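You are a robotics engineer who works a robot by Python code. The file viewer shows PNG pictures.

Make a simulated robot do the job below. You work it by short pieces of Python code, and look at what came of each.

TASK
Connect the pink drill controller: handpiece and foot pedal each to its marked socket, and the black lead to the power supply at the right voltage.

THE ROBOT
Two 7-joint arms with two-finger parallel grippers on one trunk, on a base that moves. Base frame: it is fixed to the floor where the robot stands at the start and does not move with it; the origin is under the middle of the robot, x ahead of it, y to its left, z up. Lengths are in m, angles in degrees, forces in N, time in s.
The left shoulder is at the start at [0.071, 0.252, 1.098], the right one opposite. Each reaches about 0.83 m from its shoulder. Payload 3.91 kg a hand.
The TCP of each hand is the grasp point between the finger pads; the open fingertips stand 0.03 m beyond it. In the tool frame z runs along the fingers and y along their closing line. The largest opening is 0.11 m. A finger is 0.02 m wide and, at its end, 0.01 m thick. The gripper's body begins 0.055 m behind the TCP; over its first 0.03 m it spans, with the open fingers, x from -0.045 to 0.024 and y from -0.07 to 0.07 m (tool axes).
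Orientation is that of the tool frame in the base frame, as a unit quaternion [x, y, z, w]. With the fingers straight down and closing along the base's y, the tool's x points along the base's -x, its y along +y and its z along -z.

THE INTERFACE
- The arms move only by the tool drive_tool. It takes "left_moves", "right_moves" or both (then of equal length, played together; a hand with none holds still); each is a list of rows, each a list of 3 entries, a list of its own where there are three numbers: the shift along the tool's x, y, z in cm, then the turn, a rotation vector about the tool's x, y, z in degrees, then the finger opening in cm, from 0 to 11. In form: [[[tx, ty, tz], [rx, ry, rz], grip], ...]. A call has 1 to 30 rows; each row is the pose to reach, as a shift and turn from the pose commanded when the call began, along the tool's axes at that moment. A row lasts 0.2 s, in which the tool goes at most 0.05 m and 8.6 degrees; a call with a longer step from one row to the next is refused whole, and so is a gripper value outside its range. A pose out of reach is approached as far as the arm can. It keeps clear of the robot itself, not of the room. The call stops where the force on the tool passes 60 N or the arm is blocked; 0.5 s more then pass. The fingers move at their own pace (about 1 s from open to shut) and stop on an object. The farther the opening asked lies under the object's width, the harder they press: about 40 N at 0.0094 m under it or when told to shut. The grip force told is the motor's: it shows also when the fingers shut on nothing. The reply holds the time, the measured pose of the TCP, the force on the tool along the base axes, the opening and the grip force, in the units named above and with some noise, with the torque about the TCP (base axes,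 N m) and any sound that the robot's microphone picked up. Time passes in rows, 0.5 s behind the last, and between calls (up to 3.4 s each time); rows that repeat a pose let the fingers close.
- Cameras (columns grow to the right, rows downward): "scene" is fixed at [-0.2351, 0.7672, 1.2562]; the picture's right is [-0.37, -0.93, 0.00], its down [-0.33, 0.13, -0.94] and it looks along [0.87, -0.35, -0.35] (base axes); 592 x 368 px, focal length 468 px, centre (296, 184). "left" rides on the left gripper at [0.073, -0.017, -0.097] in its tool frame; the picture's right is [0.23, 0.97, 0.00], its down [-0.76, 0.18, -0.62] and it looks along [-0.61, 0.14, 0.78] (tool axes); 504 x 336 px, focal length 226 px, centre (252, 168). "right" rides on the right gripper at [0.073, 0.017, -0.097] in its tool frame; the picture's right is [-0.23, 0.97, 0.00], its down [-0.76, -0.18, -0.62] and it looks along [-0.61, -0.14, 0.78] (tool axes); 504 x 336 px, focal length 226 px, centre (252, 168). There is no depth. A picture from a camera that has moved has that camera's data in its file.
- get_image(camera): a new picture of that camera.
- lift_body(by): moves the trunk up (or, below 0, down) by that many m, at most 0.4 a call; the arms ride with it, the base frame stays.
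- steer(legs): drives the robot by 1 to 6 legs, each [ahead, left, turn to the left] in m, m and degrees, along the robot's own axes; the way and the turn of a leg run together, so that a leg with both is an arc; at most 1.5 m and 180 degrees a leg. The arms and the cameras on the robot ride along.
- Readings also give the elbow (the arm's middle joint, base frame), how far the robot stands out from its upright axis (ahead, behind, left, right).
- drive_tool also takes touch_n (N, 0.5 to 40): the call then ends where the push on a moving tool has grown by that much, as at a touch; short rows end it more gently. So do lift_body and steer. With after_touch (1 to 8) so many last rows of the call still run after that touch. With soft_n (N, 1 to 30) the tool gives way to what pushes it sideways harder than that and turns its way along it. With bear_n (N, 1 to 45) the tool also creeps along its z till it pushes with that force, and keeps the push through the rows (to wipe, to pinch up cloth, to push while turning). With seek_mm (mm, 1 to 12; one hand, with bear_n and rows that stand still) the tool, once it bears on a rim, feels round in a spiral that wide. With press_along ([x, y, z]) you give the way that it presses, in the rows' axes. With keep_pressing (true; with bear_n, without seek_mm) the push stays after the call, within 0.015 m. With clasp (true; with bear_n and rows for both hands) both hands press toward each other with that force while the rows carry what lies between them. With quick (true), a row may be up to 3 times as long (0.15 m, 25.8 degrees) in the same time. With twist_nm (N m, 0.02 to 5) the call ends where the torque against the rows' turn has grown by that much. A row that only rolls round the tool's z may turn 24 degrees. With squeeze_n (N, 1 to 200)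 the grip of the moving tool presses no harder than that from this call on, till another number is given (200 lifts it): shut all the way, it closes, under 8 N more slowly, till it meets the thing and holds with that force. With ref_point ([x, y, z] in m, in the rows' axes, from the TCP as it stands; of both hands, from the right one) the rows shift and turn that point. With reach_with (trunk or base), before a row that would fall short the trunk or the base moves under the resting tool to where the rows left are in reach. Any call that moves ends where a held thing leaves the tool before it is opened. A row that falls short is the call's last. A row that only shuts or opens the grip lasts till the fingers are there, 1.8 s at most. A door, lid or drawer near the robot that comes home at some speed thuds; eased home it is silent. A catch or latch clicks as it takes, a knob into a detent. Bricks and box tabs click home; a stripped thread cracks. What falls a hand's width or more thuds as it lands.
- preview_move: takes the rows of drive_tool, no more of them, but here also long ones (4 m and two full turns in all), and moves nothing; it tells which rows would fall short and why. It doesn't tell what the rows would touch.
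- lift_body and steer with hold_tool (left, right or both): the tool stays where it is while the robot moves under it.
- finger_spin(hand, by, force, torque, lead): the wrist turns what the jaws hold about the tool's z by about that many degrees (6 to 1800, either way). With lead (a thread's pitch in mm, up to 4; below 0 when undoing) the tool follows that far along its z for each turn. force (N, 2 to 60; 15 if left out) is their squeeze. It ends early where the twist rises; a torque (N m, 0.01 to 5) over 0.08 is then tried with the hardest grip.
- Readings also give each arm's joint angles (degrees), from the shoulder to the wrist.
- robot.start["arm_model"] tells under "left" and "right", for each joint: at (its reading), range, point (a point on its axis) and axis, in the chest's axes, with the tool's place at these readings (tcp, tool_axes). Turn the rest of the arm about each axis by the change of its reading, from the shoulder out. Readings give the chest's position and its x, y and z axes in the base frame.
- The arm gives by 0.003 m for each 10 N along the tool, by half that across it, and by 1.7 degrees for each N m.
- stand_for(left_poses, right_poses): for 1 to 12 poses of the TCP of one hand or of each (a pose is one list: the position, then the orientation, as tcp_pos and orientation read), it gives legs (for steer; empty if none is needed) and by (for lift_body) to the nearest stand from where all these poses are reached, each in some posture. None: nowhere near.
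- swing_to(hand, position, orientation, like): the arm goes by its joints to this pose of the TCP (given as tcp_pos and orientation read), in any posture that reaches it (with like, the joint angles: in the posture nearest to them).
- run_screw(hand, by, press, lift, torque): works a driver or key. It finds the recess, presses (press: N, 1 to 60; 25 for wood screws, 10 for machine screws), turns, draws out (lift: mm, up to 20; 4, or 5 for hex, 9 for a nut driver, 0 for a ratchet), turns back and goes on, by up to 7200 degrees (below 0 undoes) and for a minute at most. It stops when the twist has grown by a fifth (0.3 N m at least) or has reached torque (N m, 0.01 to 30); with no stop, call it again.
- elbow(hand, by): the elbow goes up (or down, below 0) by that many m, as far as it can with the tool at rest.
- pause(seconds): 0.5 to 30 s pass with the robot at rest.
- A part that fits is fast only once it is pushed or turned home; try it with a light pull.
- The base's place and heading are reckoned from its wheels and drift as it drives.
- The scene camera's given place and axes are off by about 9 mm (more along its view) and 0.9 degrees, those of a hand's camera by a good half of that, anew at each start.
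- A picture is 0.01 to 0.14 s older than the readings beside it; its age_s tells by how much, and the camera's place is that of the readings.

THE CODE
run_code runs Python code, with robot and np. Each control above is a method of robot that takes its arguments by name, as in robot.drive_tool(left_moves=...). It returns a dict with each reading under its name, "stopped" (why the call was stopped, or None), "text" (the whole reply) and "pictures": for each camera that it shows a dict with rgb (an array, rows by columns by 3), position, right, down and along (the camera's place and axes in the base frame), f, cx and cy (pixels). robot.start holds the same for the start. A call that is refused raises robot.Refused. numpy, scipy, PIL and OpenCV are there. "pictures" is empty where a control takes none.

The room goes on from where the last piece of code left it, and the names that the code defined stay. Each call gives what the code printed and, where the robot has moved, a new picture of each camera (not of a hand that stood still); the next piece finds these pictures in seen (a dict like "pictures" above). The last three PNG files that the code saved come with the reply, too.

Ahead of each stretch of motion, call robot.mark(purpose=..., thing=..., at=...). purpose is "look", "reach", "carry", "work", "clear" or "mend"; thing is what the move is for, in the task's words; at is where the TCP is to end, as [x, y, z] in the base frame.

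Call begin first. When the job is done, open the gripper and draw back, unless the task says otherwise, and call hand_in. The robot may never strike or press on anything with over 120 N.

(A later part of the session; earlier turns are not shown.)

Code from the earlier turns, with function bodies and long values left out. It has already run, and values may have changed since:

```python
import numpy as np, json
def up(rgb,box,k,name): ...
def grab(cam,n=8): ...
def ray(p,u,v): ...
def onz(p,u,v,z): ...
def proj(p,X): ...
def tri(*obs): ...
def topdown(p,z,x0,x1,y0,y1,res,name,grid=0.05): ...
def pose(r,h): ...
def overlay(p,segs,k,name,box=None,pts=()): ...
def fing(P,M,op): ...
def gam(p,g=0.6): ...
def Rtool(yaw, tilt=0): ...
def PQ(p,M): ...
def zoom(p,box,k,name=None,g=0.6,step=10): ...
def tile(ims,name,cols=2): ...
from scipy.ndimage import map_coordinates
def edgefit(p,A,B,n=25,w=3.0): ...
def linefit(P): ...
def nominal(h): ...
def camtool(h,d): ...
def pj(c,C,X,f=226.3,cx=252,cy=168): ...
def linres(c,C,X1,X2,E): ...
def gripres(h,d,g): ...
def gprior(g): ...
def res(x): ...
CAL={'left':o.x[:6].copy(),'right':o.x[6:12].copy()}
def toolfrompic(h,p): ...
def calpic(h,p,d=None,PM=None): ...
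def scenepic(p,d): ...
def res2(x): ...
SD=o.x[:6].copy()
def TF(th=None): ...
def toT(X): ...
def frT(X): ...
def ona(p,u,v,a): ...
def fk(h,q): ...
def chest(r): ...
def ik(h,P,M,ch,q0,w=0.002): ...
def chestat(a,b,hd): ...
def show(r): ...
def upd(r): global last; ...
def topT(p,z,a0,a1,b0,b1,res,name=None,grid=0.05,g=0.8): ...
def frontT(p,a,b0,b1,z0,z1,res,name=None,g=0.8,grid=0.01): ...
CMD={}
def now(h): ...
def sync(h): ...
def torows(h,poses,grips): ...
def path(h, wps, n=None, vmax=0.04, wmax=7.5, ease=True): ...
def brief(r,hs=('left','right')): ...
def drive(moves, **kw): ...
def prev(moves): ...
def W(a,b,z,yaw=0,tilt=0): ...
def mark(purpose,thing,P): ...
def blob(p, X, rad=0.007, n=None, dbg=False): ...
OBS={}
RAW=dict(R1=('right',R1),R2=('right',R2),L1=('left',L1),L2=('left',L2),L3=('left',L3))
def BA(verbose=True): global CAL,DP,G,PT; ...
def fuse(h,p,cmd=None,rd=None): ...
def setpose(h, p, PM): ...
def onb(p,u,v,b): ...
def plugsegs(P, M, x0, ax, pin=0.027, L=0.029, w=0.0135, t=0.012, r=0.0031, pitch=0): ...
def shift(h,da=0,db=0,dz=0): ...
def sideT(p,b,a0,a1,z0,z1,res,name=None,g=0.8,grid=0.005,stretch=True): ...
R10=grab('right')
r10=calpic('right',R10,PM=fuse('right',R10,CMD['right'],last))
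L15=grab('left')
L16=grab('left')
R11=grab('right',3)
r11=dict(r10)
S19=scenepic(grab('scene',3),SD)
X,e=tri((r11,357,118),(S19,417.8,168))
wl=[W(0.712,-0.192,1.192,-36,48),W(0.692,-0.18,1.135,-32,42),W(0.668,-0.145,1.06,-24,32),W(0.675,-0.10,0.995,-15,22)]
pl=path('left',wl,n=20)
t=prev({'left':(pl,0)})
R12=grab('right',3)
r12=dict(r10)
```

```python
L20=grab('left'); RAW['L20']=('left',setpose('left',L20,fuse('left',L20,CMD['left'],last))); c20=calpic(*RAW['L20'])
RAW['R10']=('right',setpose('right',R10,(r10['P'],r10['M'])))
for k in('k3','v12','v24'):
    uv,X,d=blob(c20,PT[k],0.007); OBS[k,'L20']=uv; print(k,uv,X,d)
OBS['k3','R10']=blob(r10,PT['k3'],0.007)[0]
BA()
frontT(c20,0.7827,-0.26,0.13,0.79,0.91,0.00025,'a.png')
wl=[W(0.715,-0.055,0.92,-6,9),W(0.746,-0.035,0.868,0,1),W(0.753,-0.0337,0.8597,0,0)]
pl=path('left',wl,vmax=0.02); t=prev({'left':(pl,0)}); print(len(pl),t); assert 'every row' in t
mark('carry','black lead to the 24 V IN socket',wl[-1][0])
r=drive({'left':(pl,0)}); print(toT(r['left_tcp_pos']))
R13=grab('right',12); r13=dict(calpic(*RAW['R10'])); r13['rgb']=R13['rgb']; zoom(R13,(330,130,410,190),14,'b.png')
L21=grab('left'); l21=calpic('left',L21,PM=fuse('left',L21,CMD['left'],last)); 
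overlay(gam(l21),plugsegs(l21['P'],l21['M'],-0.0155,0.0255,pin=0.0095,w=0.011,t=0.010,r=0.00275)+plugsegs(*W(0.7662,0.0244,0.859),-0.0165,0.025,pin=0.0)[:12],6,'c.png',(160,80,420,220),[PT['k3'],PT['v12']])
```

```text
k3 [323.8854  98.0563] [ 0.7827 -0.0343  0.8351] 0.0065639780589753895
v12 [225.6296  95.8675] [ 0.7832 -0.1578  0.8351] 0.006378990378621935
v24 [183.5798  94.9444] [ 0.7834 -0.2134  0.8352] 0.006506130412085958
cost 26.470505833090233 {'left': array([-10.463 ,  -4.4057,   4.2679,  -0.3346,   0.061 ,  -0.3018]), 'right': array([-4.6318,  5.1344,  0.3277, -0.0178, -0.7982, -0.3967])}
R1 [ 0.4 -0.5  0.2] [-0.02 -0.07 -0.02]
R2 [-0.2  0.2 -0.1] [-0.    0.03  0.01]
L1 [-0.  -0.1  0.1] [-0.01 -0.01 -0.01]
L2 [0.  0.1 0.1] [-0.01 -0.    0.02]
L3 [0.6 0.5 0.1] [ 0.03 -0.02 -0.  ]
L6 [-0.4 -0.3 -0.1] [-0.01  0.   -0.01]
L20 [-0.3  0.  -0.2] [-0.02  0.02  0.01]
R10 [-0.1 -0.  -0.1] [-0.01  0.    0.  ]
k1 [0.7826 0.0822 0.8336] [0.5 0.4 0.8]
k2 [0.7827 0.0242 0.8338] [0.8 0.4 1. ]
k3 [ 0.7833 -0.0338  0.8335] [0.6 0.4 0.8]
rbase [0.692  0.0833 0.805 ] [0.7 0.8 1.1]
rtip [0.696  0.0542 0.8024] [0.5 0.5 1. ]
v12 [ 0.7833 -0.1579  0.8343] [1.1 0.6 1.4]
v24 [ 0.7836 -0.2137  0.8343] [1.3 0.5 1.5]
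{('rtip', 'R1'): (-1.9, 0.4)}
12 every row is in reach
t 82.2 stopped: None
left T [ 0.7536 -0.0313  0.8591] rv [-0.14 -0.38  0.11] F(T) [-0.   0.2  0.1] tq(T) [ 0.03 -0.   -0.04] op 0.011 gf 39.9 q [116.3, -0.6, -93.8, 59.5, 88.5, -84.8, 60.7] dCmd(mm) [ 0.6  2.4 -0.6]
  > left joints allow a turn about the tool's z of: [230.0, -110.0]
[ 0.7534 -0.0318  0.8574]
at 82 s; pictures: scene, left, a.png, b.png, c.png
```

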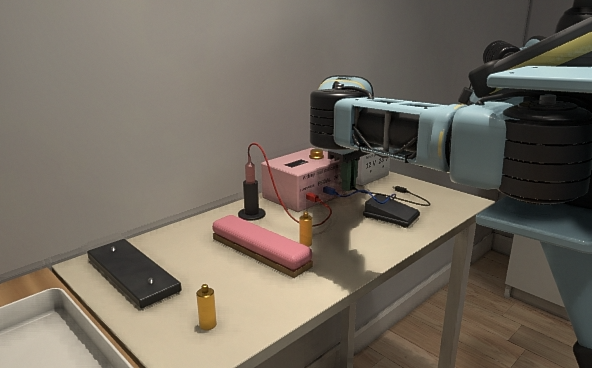

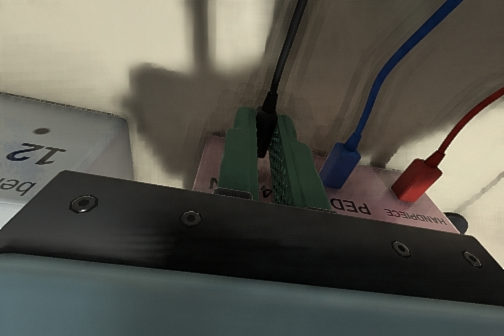

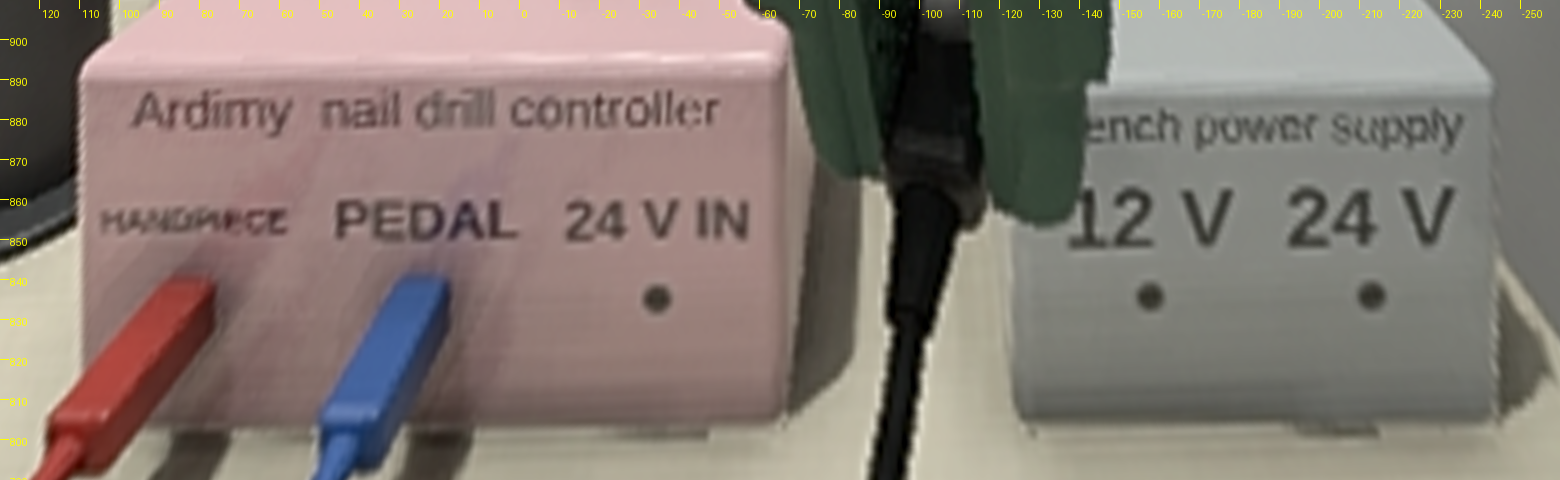

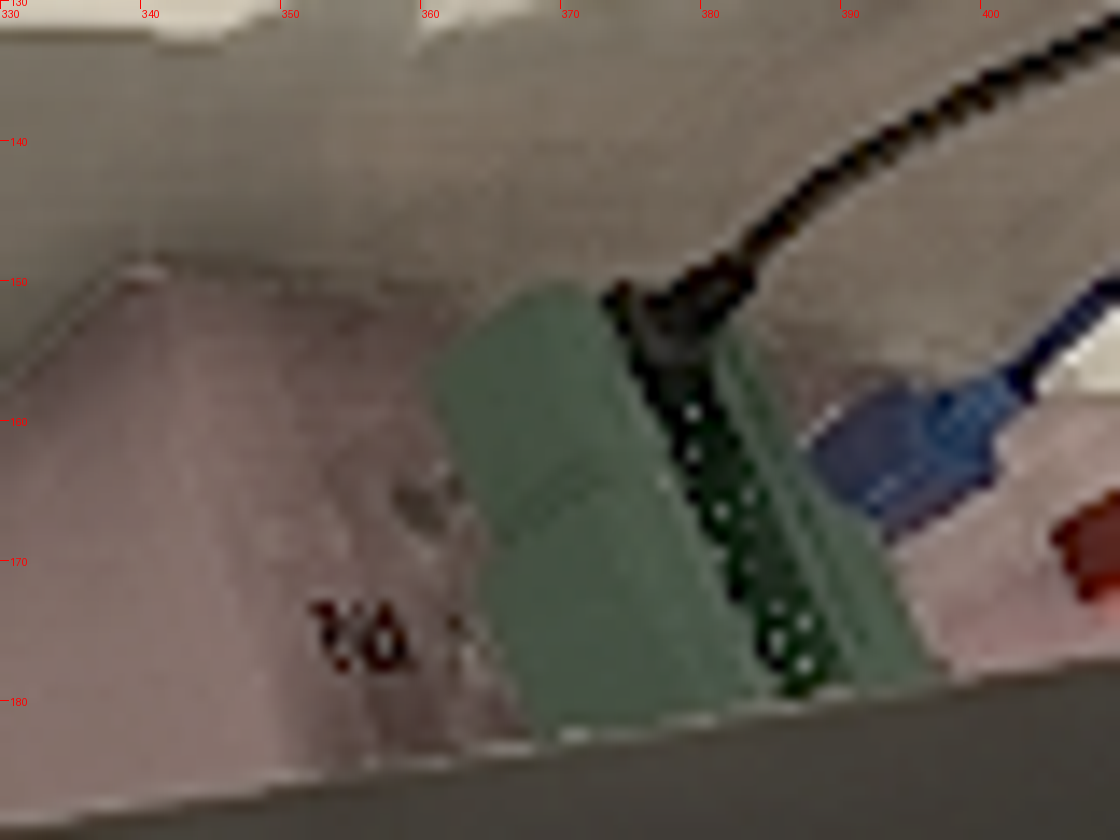

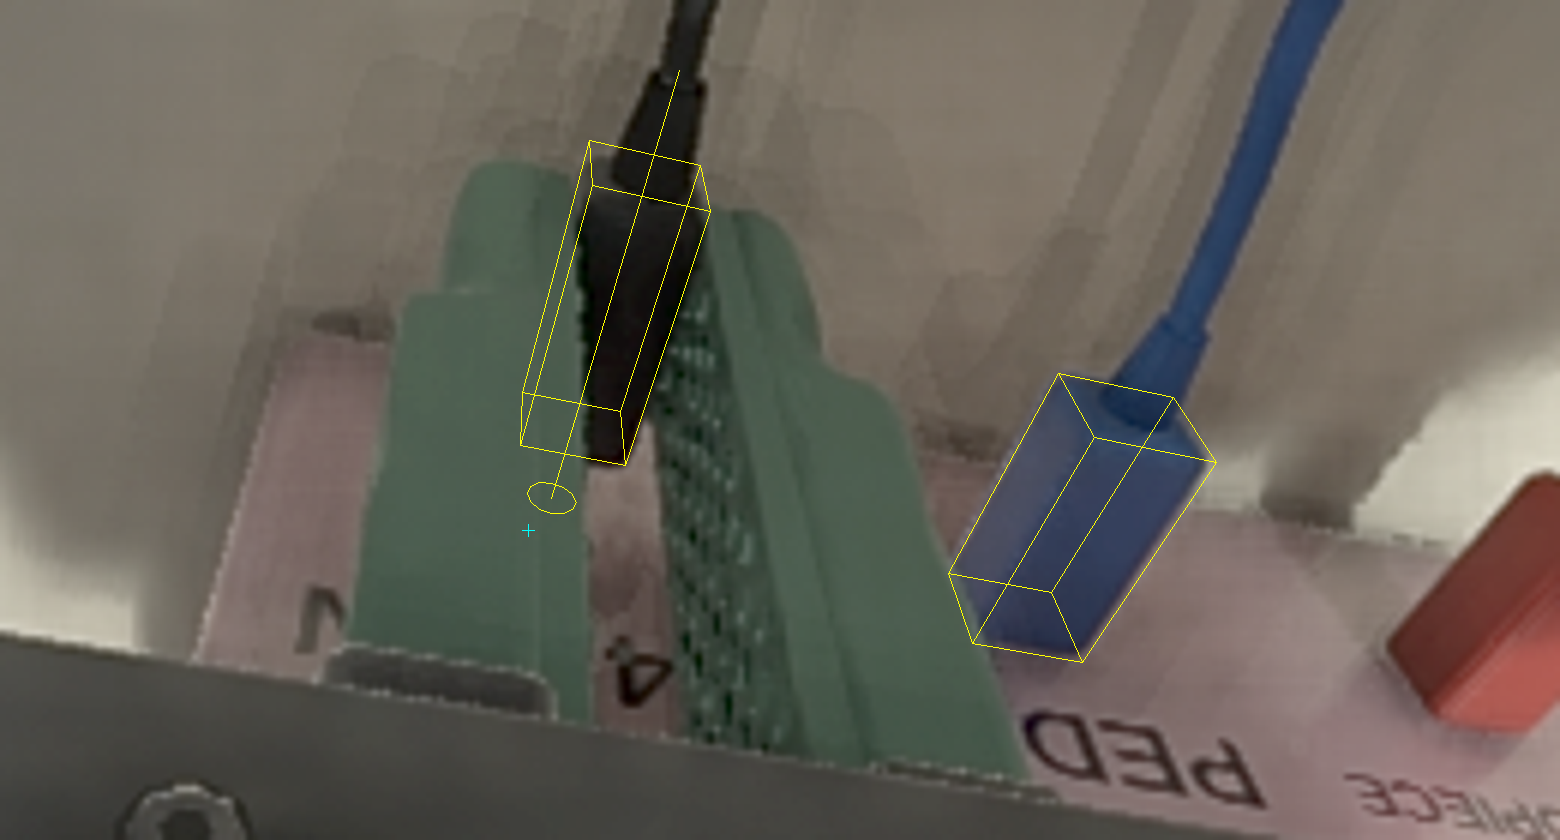

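```python
def sample(p,P):
    d=P-p['position']; al=d@p['along']; u=p['cx']+p['f']*(d@p['right'])/al; v=p['cy']+p['f']*(d@p['down'])/al
    return map_coordinates(p['rgb'].astype(float).mean(2),[v-.5,u-.5],order=1)
from scipy.ndimage import gaussian_filter
from scipy.optimize import minimize
def patch(a,b0,b1,z0,z1,res=0.0003):
    B,Z=np.meshgrid(np.arange(b0,b1,res),np.arange(z0,z1,res)); return np.stack([np.full_like(B,a),B,Z],-1)@TF().T
def hp(I):
    I=gaussian_filter(np.log(I+5),2.5); I=I-gaussian_filter(I,12); return (I-I.mean())/I.std()
def match(ref,p,P):
    A=hp(sample(ref,P)); f=lambda x:-(A*hp(sample(p,P+frT([0,x[0],x[1]])/1000))).mean()
    best=min(((f((i,j)),i,j) for i in np.arange(-4,4.1,1) for j in np.arange(-4,4.1,1)))
    o=minimize(f,best[1:],method='Nelder-Mead',options=dict(xatol=0.02,initial_simplex=np.array(best[1:])+np.array([[0,0],[.5,0],[0,.5]]))); return o.x,-o.fun
c20=calpic(*RAW['L20']); c20['position']=c20['position']+DP['L20'][:3]/1000
print(toT(l21['P']))
for n,P in dict(PED=patch(0.783,0.02,0.048,0.848,0.861),ECE=patch(0.783,0.057,0.10,0.849,0.859),twelve=patch(0.7833,-0.168,-0.146,0.828,0.864),N=patch(0.783,-0.061,-0.052,0.847,0.861)).items(): print(n,match(c20,l21,P))
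print(blob(l21,PT['v12'],0.007)[1],toT(PT['v12']))
overlay(gam(r13),fing(l21['P'],l21['M'],0.011)[8:]+plugsegs(l21['P'],l21['M'],-0.0155,0.0255,pin=0.0095,w=0.011,t=0.010,r=0.00275)[-13:],18,'b.png',(345,140,400,185),[PT['k3']])
```

```text
[ 0.7533 -0.0323  0.8587]
PED (array([ 0.3551, -0.4592]), np.float64(0.9530369475435868))
ECE (array([ 0.478 , -0.3721]), np.float64(0.9173170301105247))
twelve (array([ 1.2303, -1.3749]), np.float64(0.45500512067225085))
N (array([ 0.2945, -1.4739]), np.float64(0.8811061064118744))
[ 0.7833 -0.1578  0.8334] [ 0.7833 -0.1579  0.8343]
at 82 s; pictures: b.png
```

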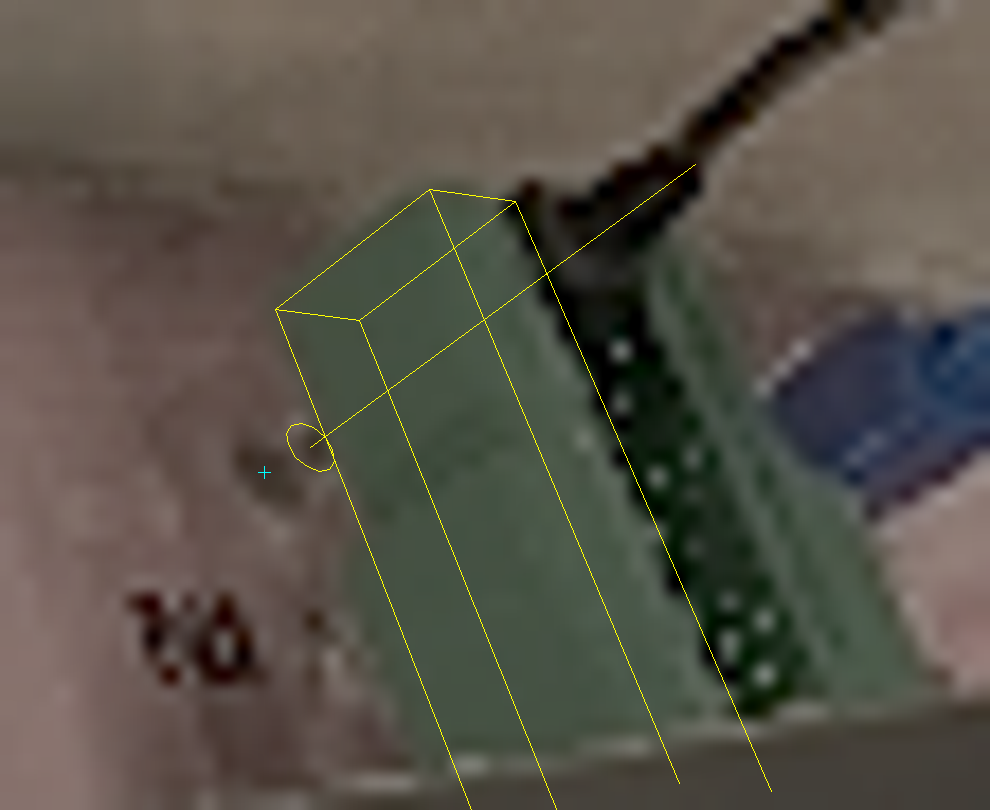

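```python
b,z=-0.0351,0.8604
pl=[W(a,b,z) for a in [0.7535,0.755,0.7565,0.758,0.7595,0.761,0.7622]]
mark('work','black lead into the 24 V IN socket',W(0.7675,-0.0338,0.8593)[0])
r=drive({'left':(pl,0)},touch_n=6); print(toT(r['left_tcp_pos']))
if not r['stopped']:
    pl=[W(a,b,z) for a in np.arange(0.7637,0.7721,0.0016)]
    r=drive({'left':(pl,0)},touch_n=22); print(toT(r['left_tcp_pos']))
R14=grab('right',6); zoom(R14,(330,130,410,190),14,'b.png')
```

```text
t 84.4 stopped: stopped in row 7 (left hand): the force on the tool changed by as much as was asked; the commanded pose now lies on the row's line, as far along as the tool got
left T [ 0.7596 -0.0348  0.8593] rv [-0.24  0.05  0.07] F(T) [ 0.1  1.  -0.1] tq(T) [-0.02 -0.03 -0.01] op 0.011 gf 40.0 q [116.2, -2.0, -93.4, 56.0, 88.7, -85.3, 58.7] dCmd(mm) [0. 0. 0.]
  > left joints allow a turn about the tool's z of: [230.0, -110.0]
  > stopped in row 7 (left hand): the force on the tool changed by as much as was asked; the commanded pose now lies on the row's line, as far along as the tool got
[ 0.761  -0.0344  0.8594]
at 84 s; pictures: scene, left, b.png
```

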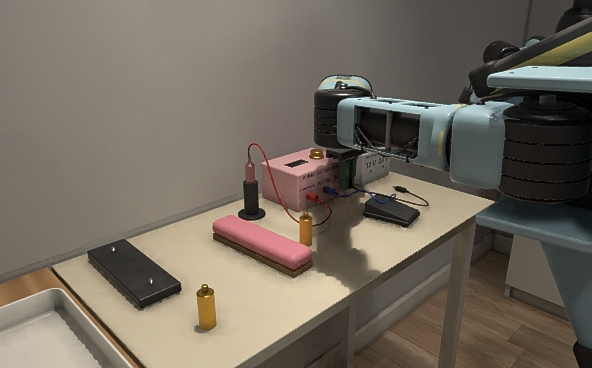

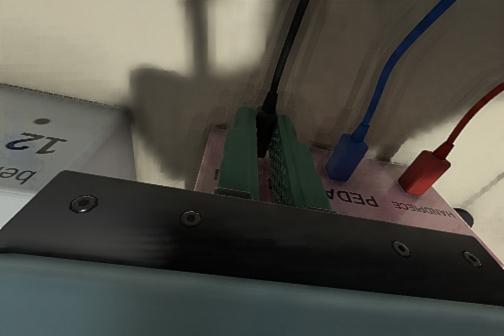

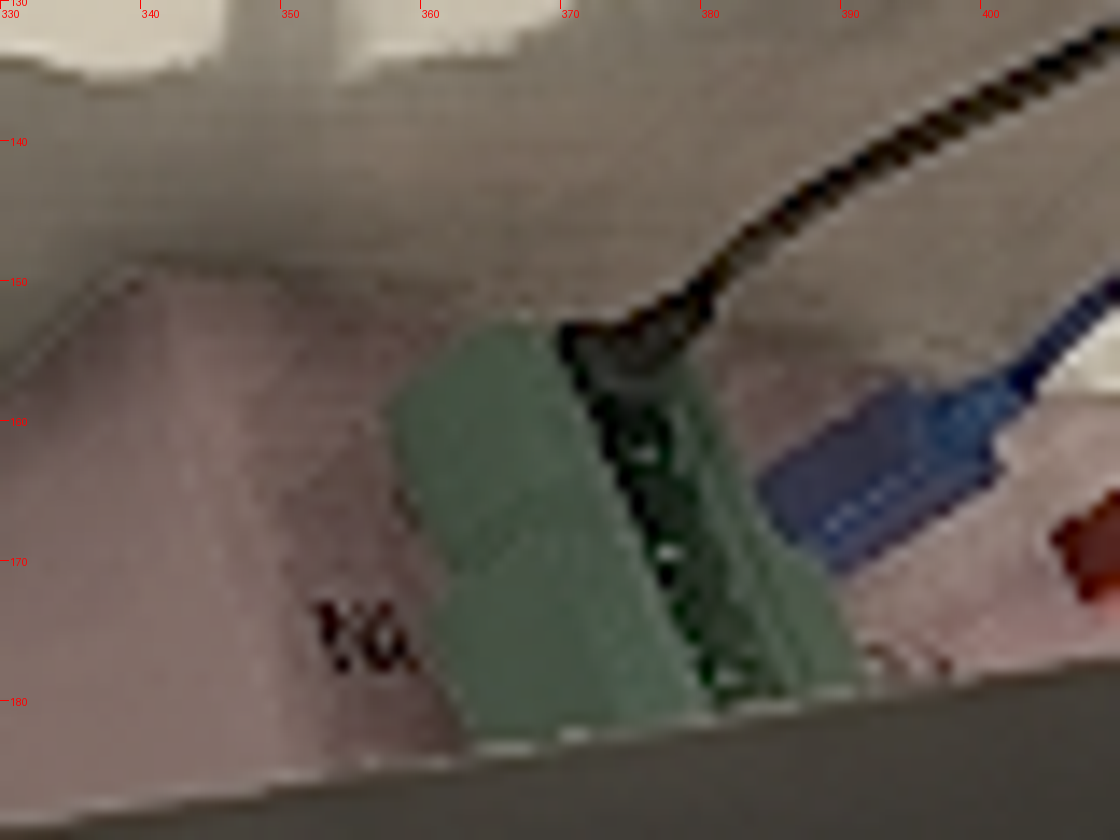

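```python
L22=grab('left'); l22=calpic('left',L22,PM=fuse('left',L22,None,last)); print(toT(l22['P']))
for n,P in dict(PED=patch(0.783,0.012,0.048,0.848,0.861),ECE=patch(0.783,0.057,0.10,0.849,0.859),N=patch(0.783,-0.061,-0.053,0.847,0.861)).items(): print(n,match(c20,l22,P))
print(blob(l22,PT['v12'],0.007)[1],toT(PT['v12']))
# plug in hand, before closing: tip and front edge in tool axes
def ontoolz(h,u,v,z):
    c,C=camtool(h,CAL[h]); d=C@np.array([(u-252)/226.3,(v-168)/226.3,1]); return c+d*(z-c[2])/d[2]
tile([zoom(L15,(230,85,295,175),9,g=0.45),zoom(L16,(230,85,295,175),9,g=0.45),zoom(L22,(230,85,295,175),9,g=0.45)],'a.png',3)
print('tip top',ontoolz('left',253.2,165.6,0.0248-0.002),'front top',ontoolz('left',258,156.4,0.0248-0.005))
r14=dict(r13); r14['rgb']=R14['rgb']
overlay(gam(r14),fing(l22['P'],l22['M'],0.011)[8:]+plugsegs(l22['P'],l22['M'],-0.0155,0.0255,pin=0.0095,w=0.011,t=0.010,r=0.00275)[-13:],18,'b.png',(345,140,400,185),[PT['k3']])
```

```text
[ 0.7603 -0.0346  0.8594]
PED (array([-0.5264, -0.2831]), np.float64(0.9446498322167072))
ECE (array([-0.6447, -0.1858]), np.float64(0.9068549380371854))
N (array([-0.6141, -0.6784]), np.float64(0.8739871549247373))
[ 0.7833 -0.158   0.8333] [ 0.7833 -0.1579  0.8343]
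tip top [-0.0249  0.0008  0.0228] front top [-0.015   0.0014  0.0198]
at 84 s; pictures: a.png, b.png
```

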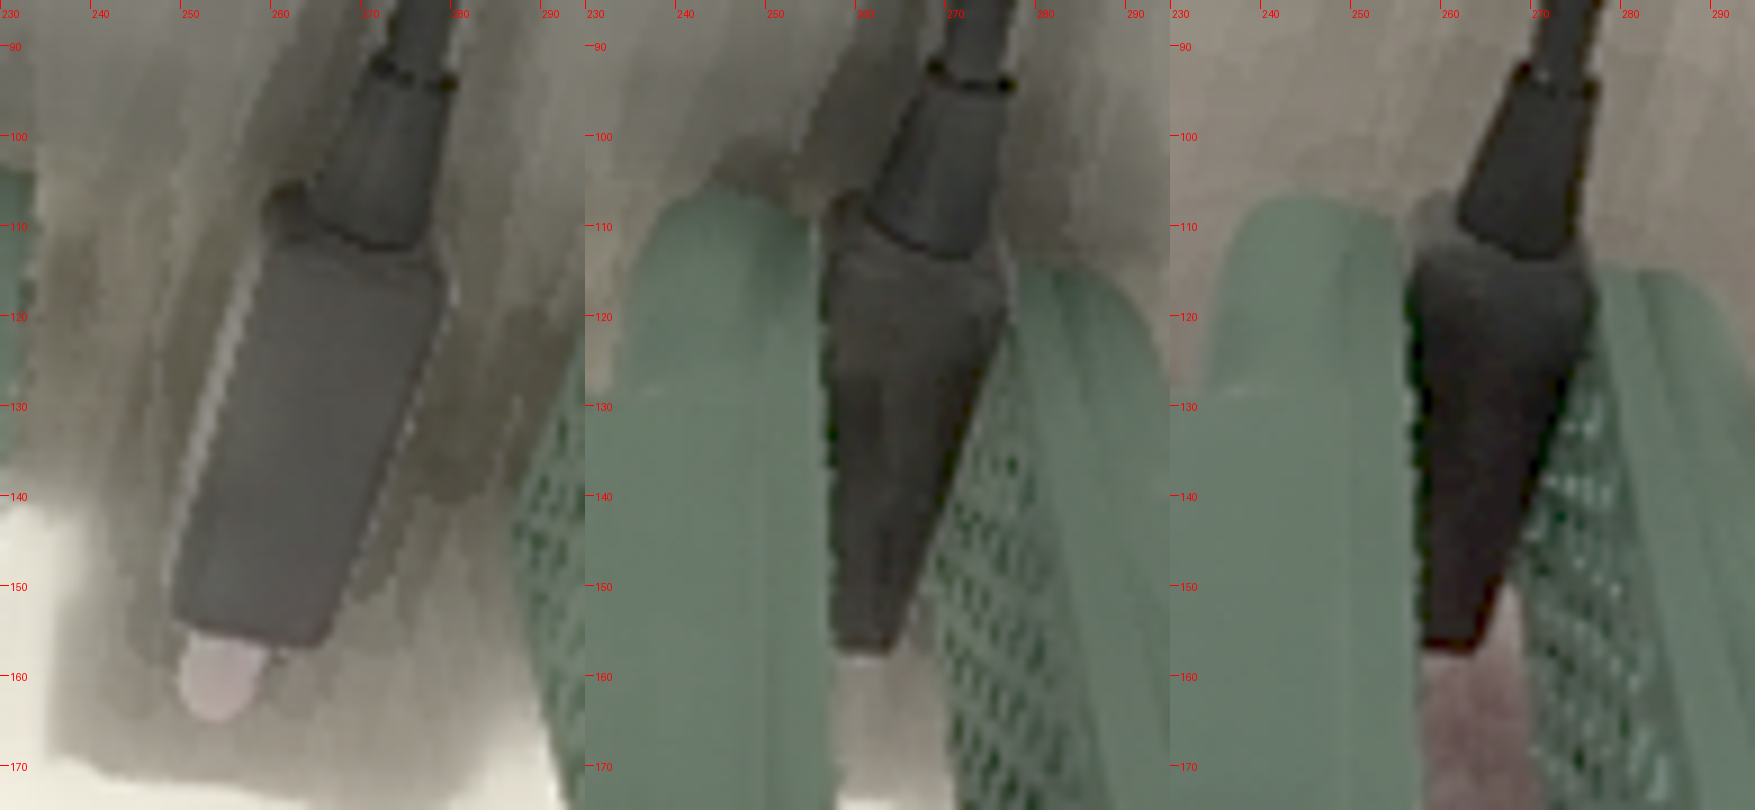

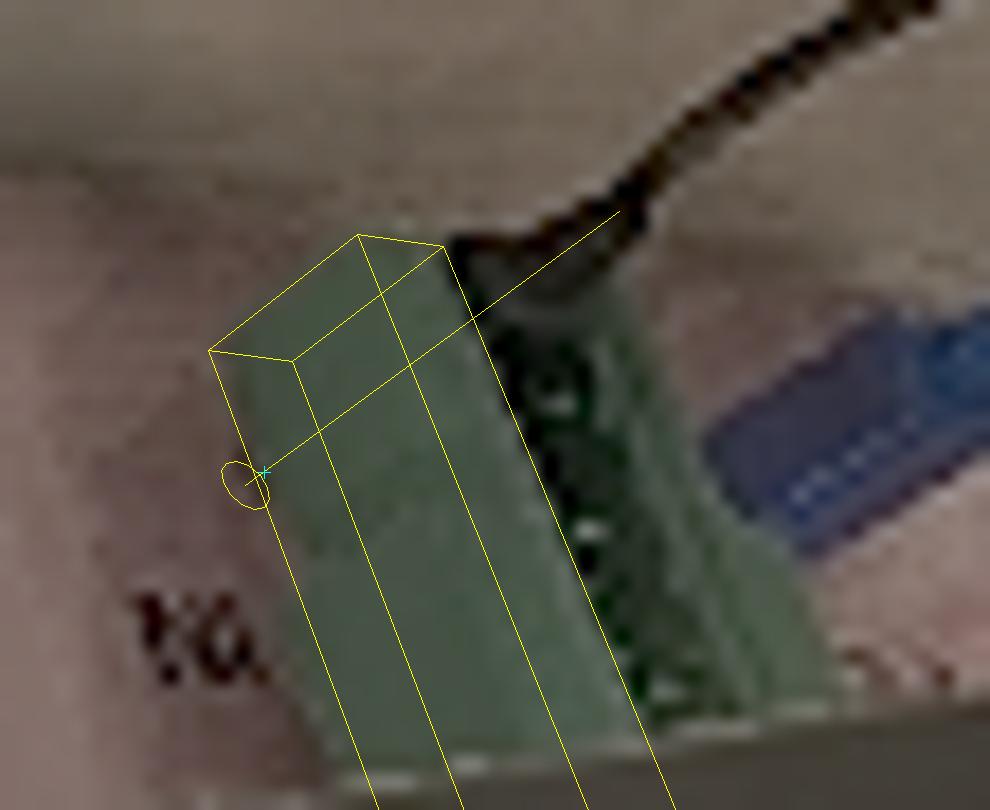

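```python
CMD['left']=W(0.7603,-0.0343,0.8594)
pl=[W(a,-0.0340,0.8594) for a in np.arange(0.7617,0.7730,0.0014)]
r=drive({'left':(pl,0)},touch_n=22); print(toT(r['left_tcp_pos']))
R14=grab('right',6); zoom(R14,(330,130,410,190),14,'b.png')
L23=grab('left'); zoom(L23,(190,80,400,210),6,'a.png')
```

```text
t 86.5 stopped: None
left T [ 0.7654 -0.0347  0.8603] rv [-0.47  0.92  0.02] F(T) [-16.8   4.2   2.8] tq(T) [0.09 0.29 0.09] op 0.011 gf 40.5 q [115.9, -4.0, -93.0, 51.1, 89.1, -86.2, 55.6] dCmd(mm) [-7.5 -0.7  0.9]
  > left joints allow a turn about the tool's z of: [220.0, -110.0]
  > heard: snap
[ 0.767  -0.034   0.8586]
at 87 s; pictures: scene, left, b.png, a.png
```

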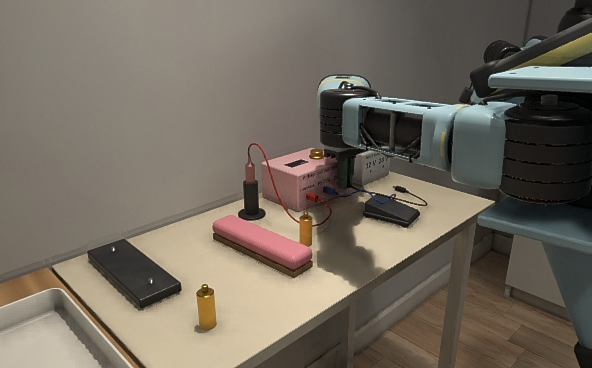

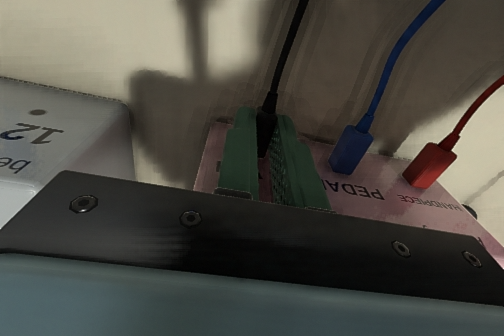

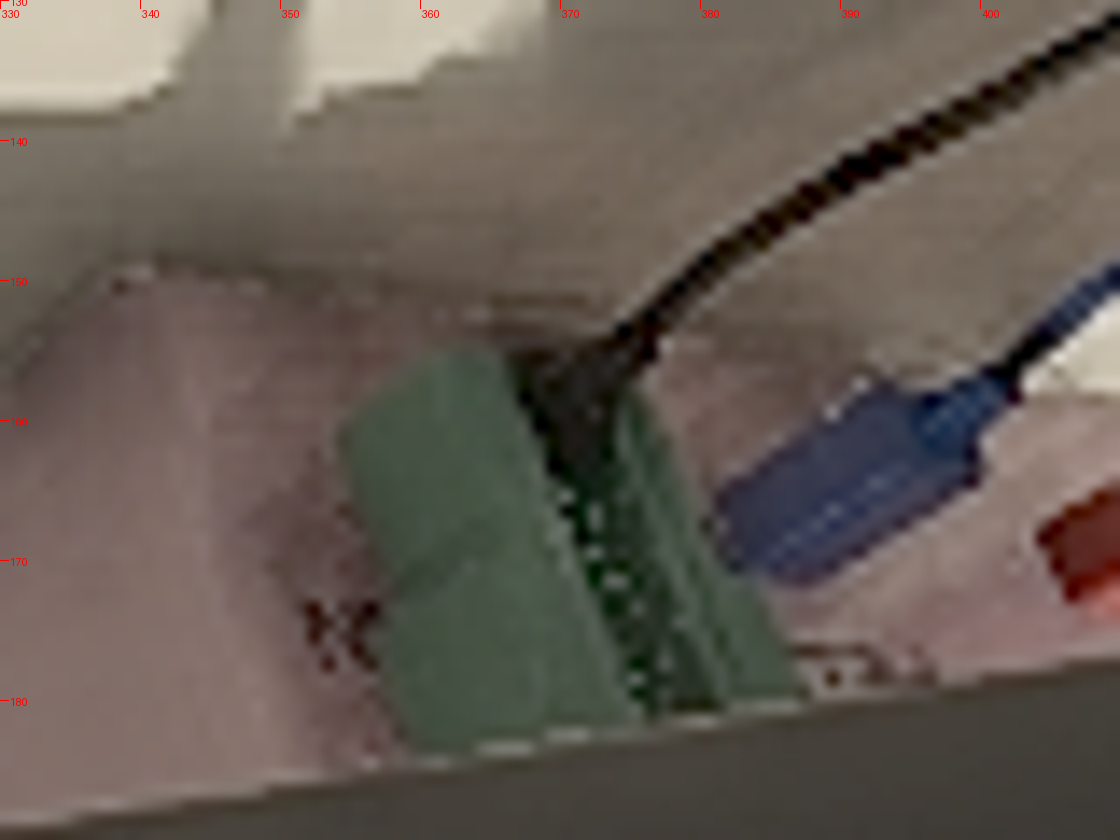

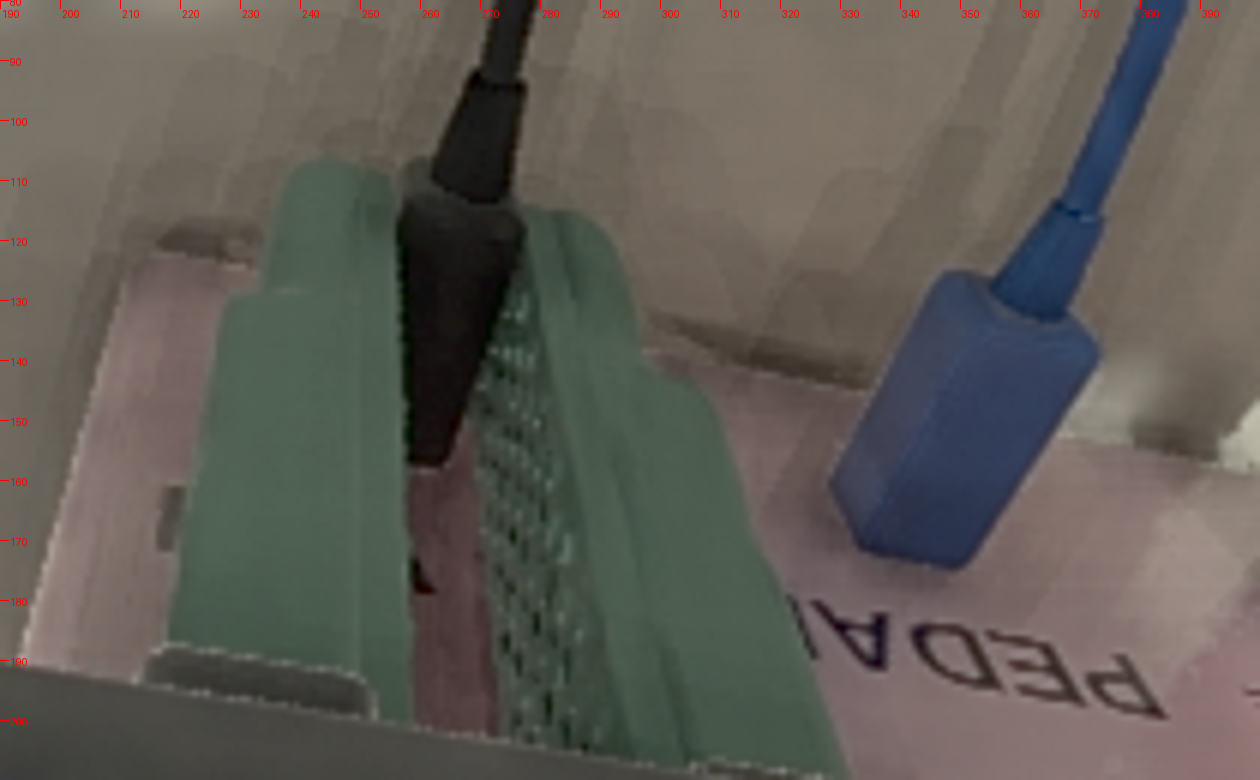

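```python
mark('work','black lead at 24 V IN, light pull check',W(0.766,-0.034,0.859)[0])
pl=[shift('left',-x) for x in(0.0025,0.005,0.0068,0.0076,0.0076,0.0076)]
r=drive({'left':(pl,0)}); print(toT(r['left_tcp_pos']))
```

```text
t 87.8 stopped: None
left T [ 0.7644 -0.0332  0.8595] rv [-0.22 -0.08 -0.03] F(T) [0.2 1.  1.8] tq(T) [ 0.02 -0.01  0.04] op 0.011 gf 40.2 q [115.9, -2.9, -93.0, 53.6, 88.3, -85.6, 57.2] dCmd(mm) [-0.9  0.8  0.1]
  > left joints allow a turn about the tool's z of: [230.0, -110.0]
[ 0.7667 -0.034   0.8583]
at 88 s; pictures: scene
```

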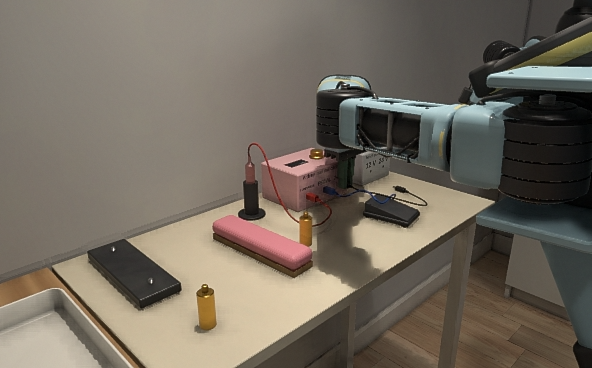

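```python
La=grab('left',4)
pl=[shift('left',-0.0014)]*3
r=drive({'left':(pl,0)}); print(toT(r['left_tcp_pos']))
Lb=grab('left',4); tile([zoom(La,(230,100,380,200),6),zoom(Lb,(230,100,380,200),6)],'a.png',1)
```

```text
t 88.5 stopped: None
left T [ 0.7651 -0.0344  0.8591] rv [-0.16 -0.45  0.06] F(T) [ 5.9 -1.8  2.7] tq(T) [-0.03 -0.13 -0.04] op 0.011 gf 40.0 q [116.0, -2.5, -93.0, 54.6, 88.1, -85.2, 57.7] dCmd(mm) [ 1.2 -0.4 -0.3]
  > left joints allow a turn about the tool's z of: [230.0, -110.0]
[ 0.7658 -0.0338  0.8592]
at 89 s; pictures: scene, a.png
```

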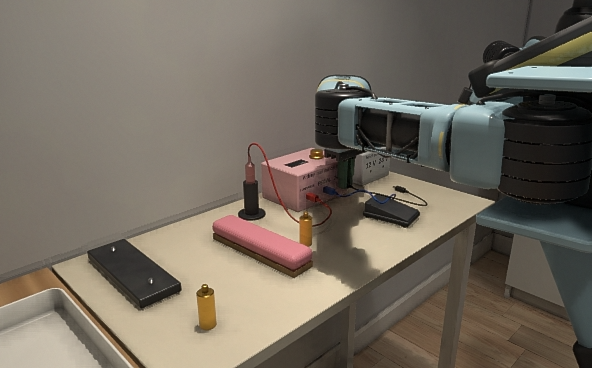

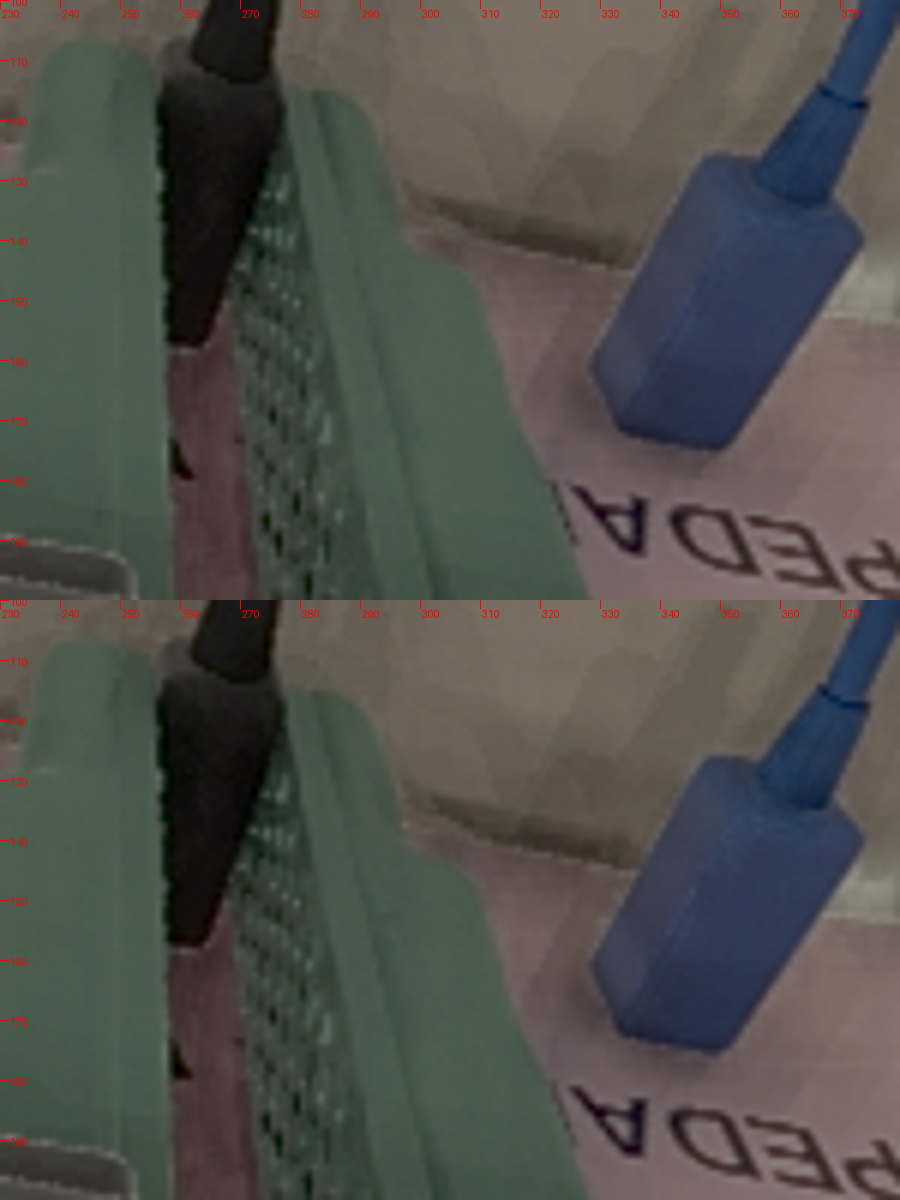

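```python
mark('clear','black lead at 24 V IN',W(0.69,0.02,0.97)[0])
p=shift('left',0.0016)
r=drive({'left':([p,p,p],[0,2.2,3.0])})
R15=grab('right'); r15=dict(r13); r15['rgb']=R15['rgb']
topT(r15,0.805,0.6,0.76,-0.26,-0.08,0.00015,'a.png',grid=0.01,g=0.6)
zoom(R15,(270,20,504,200),6,'b.png')
L24=grab('left'); zoom(L24,(190,80,400,210),6,'c.png')
```

```text
t 89.6 stopped: None
left T [ 0.7648 -0.0339  0.8589] rv [-0.19 -0.42  0.03] F(T) [ 0.2 -0.4  0.1] tq(T) [ 0.   -0.02  0.01] op 0.0302 gf 0.1 q [115.9, -2.5, -92.9, 54.5, 88.0, -85.3, 57.7] dCmd(mm) [-0.7  0.1 -0.5]
  > left joints allow a turn about the tool's z of: [230.0, -110.0]
at 90 s; pictures: scene, left, a.png, b.png, c.png
```

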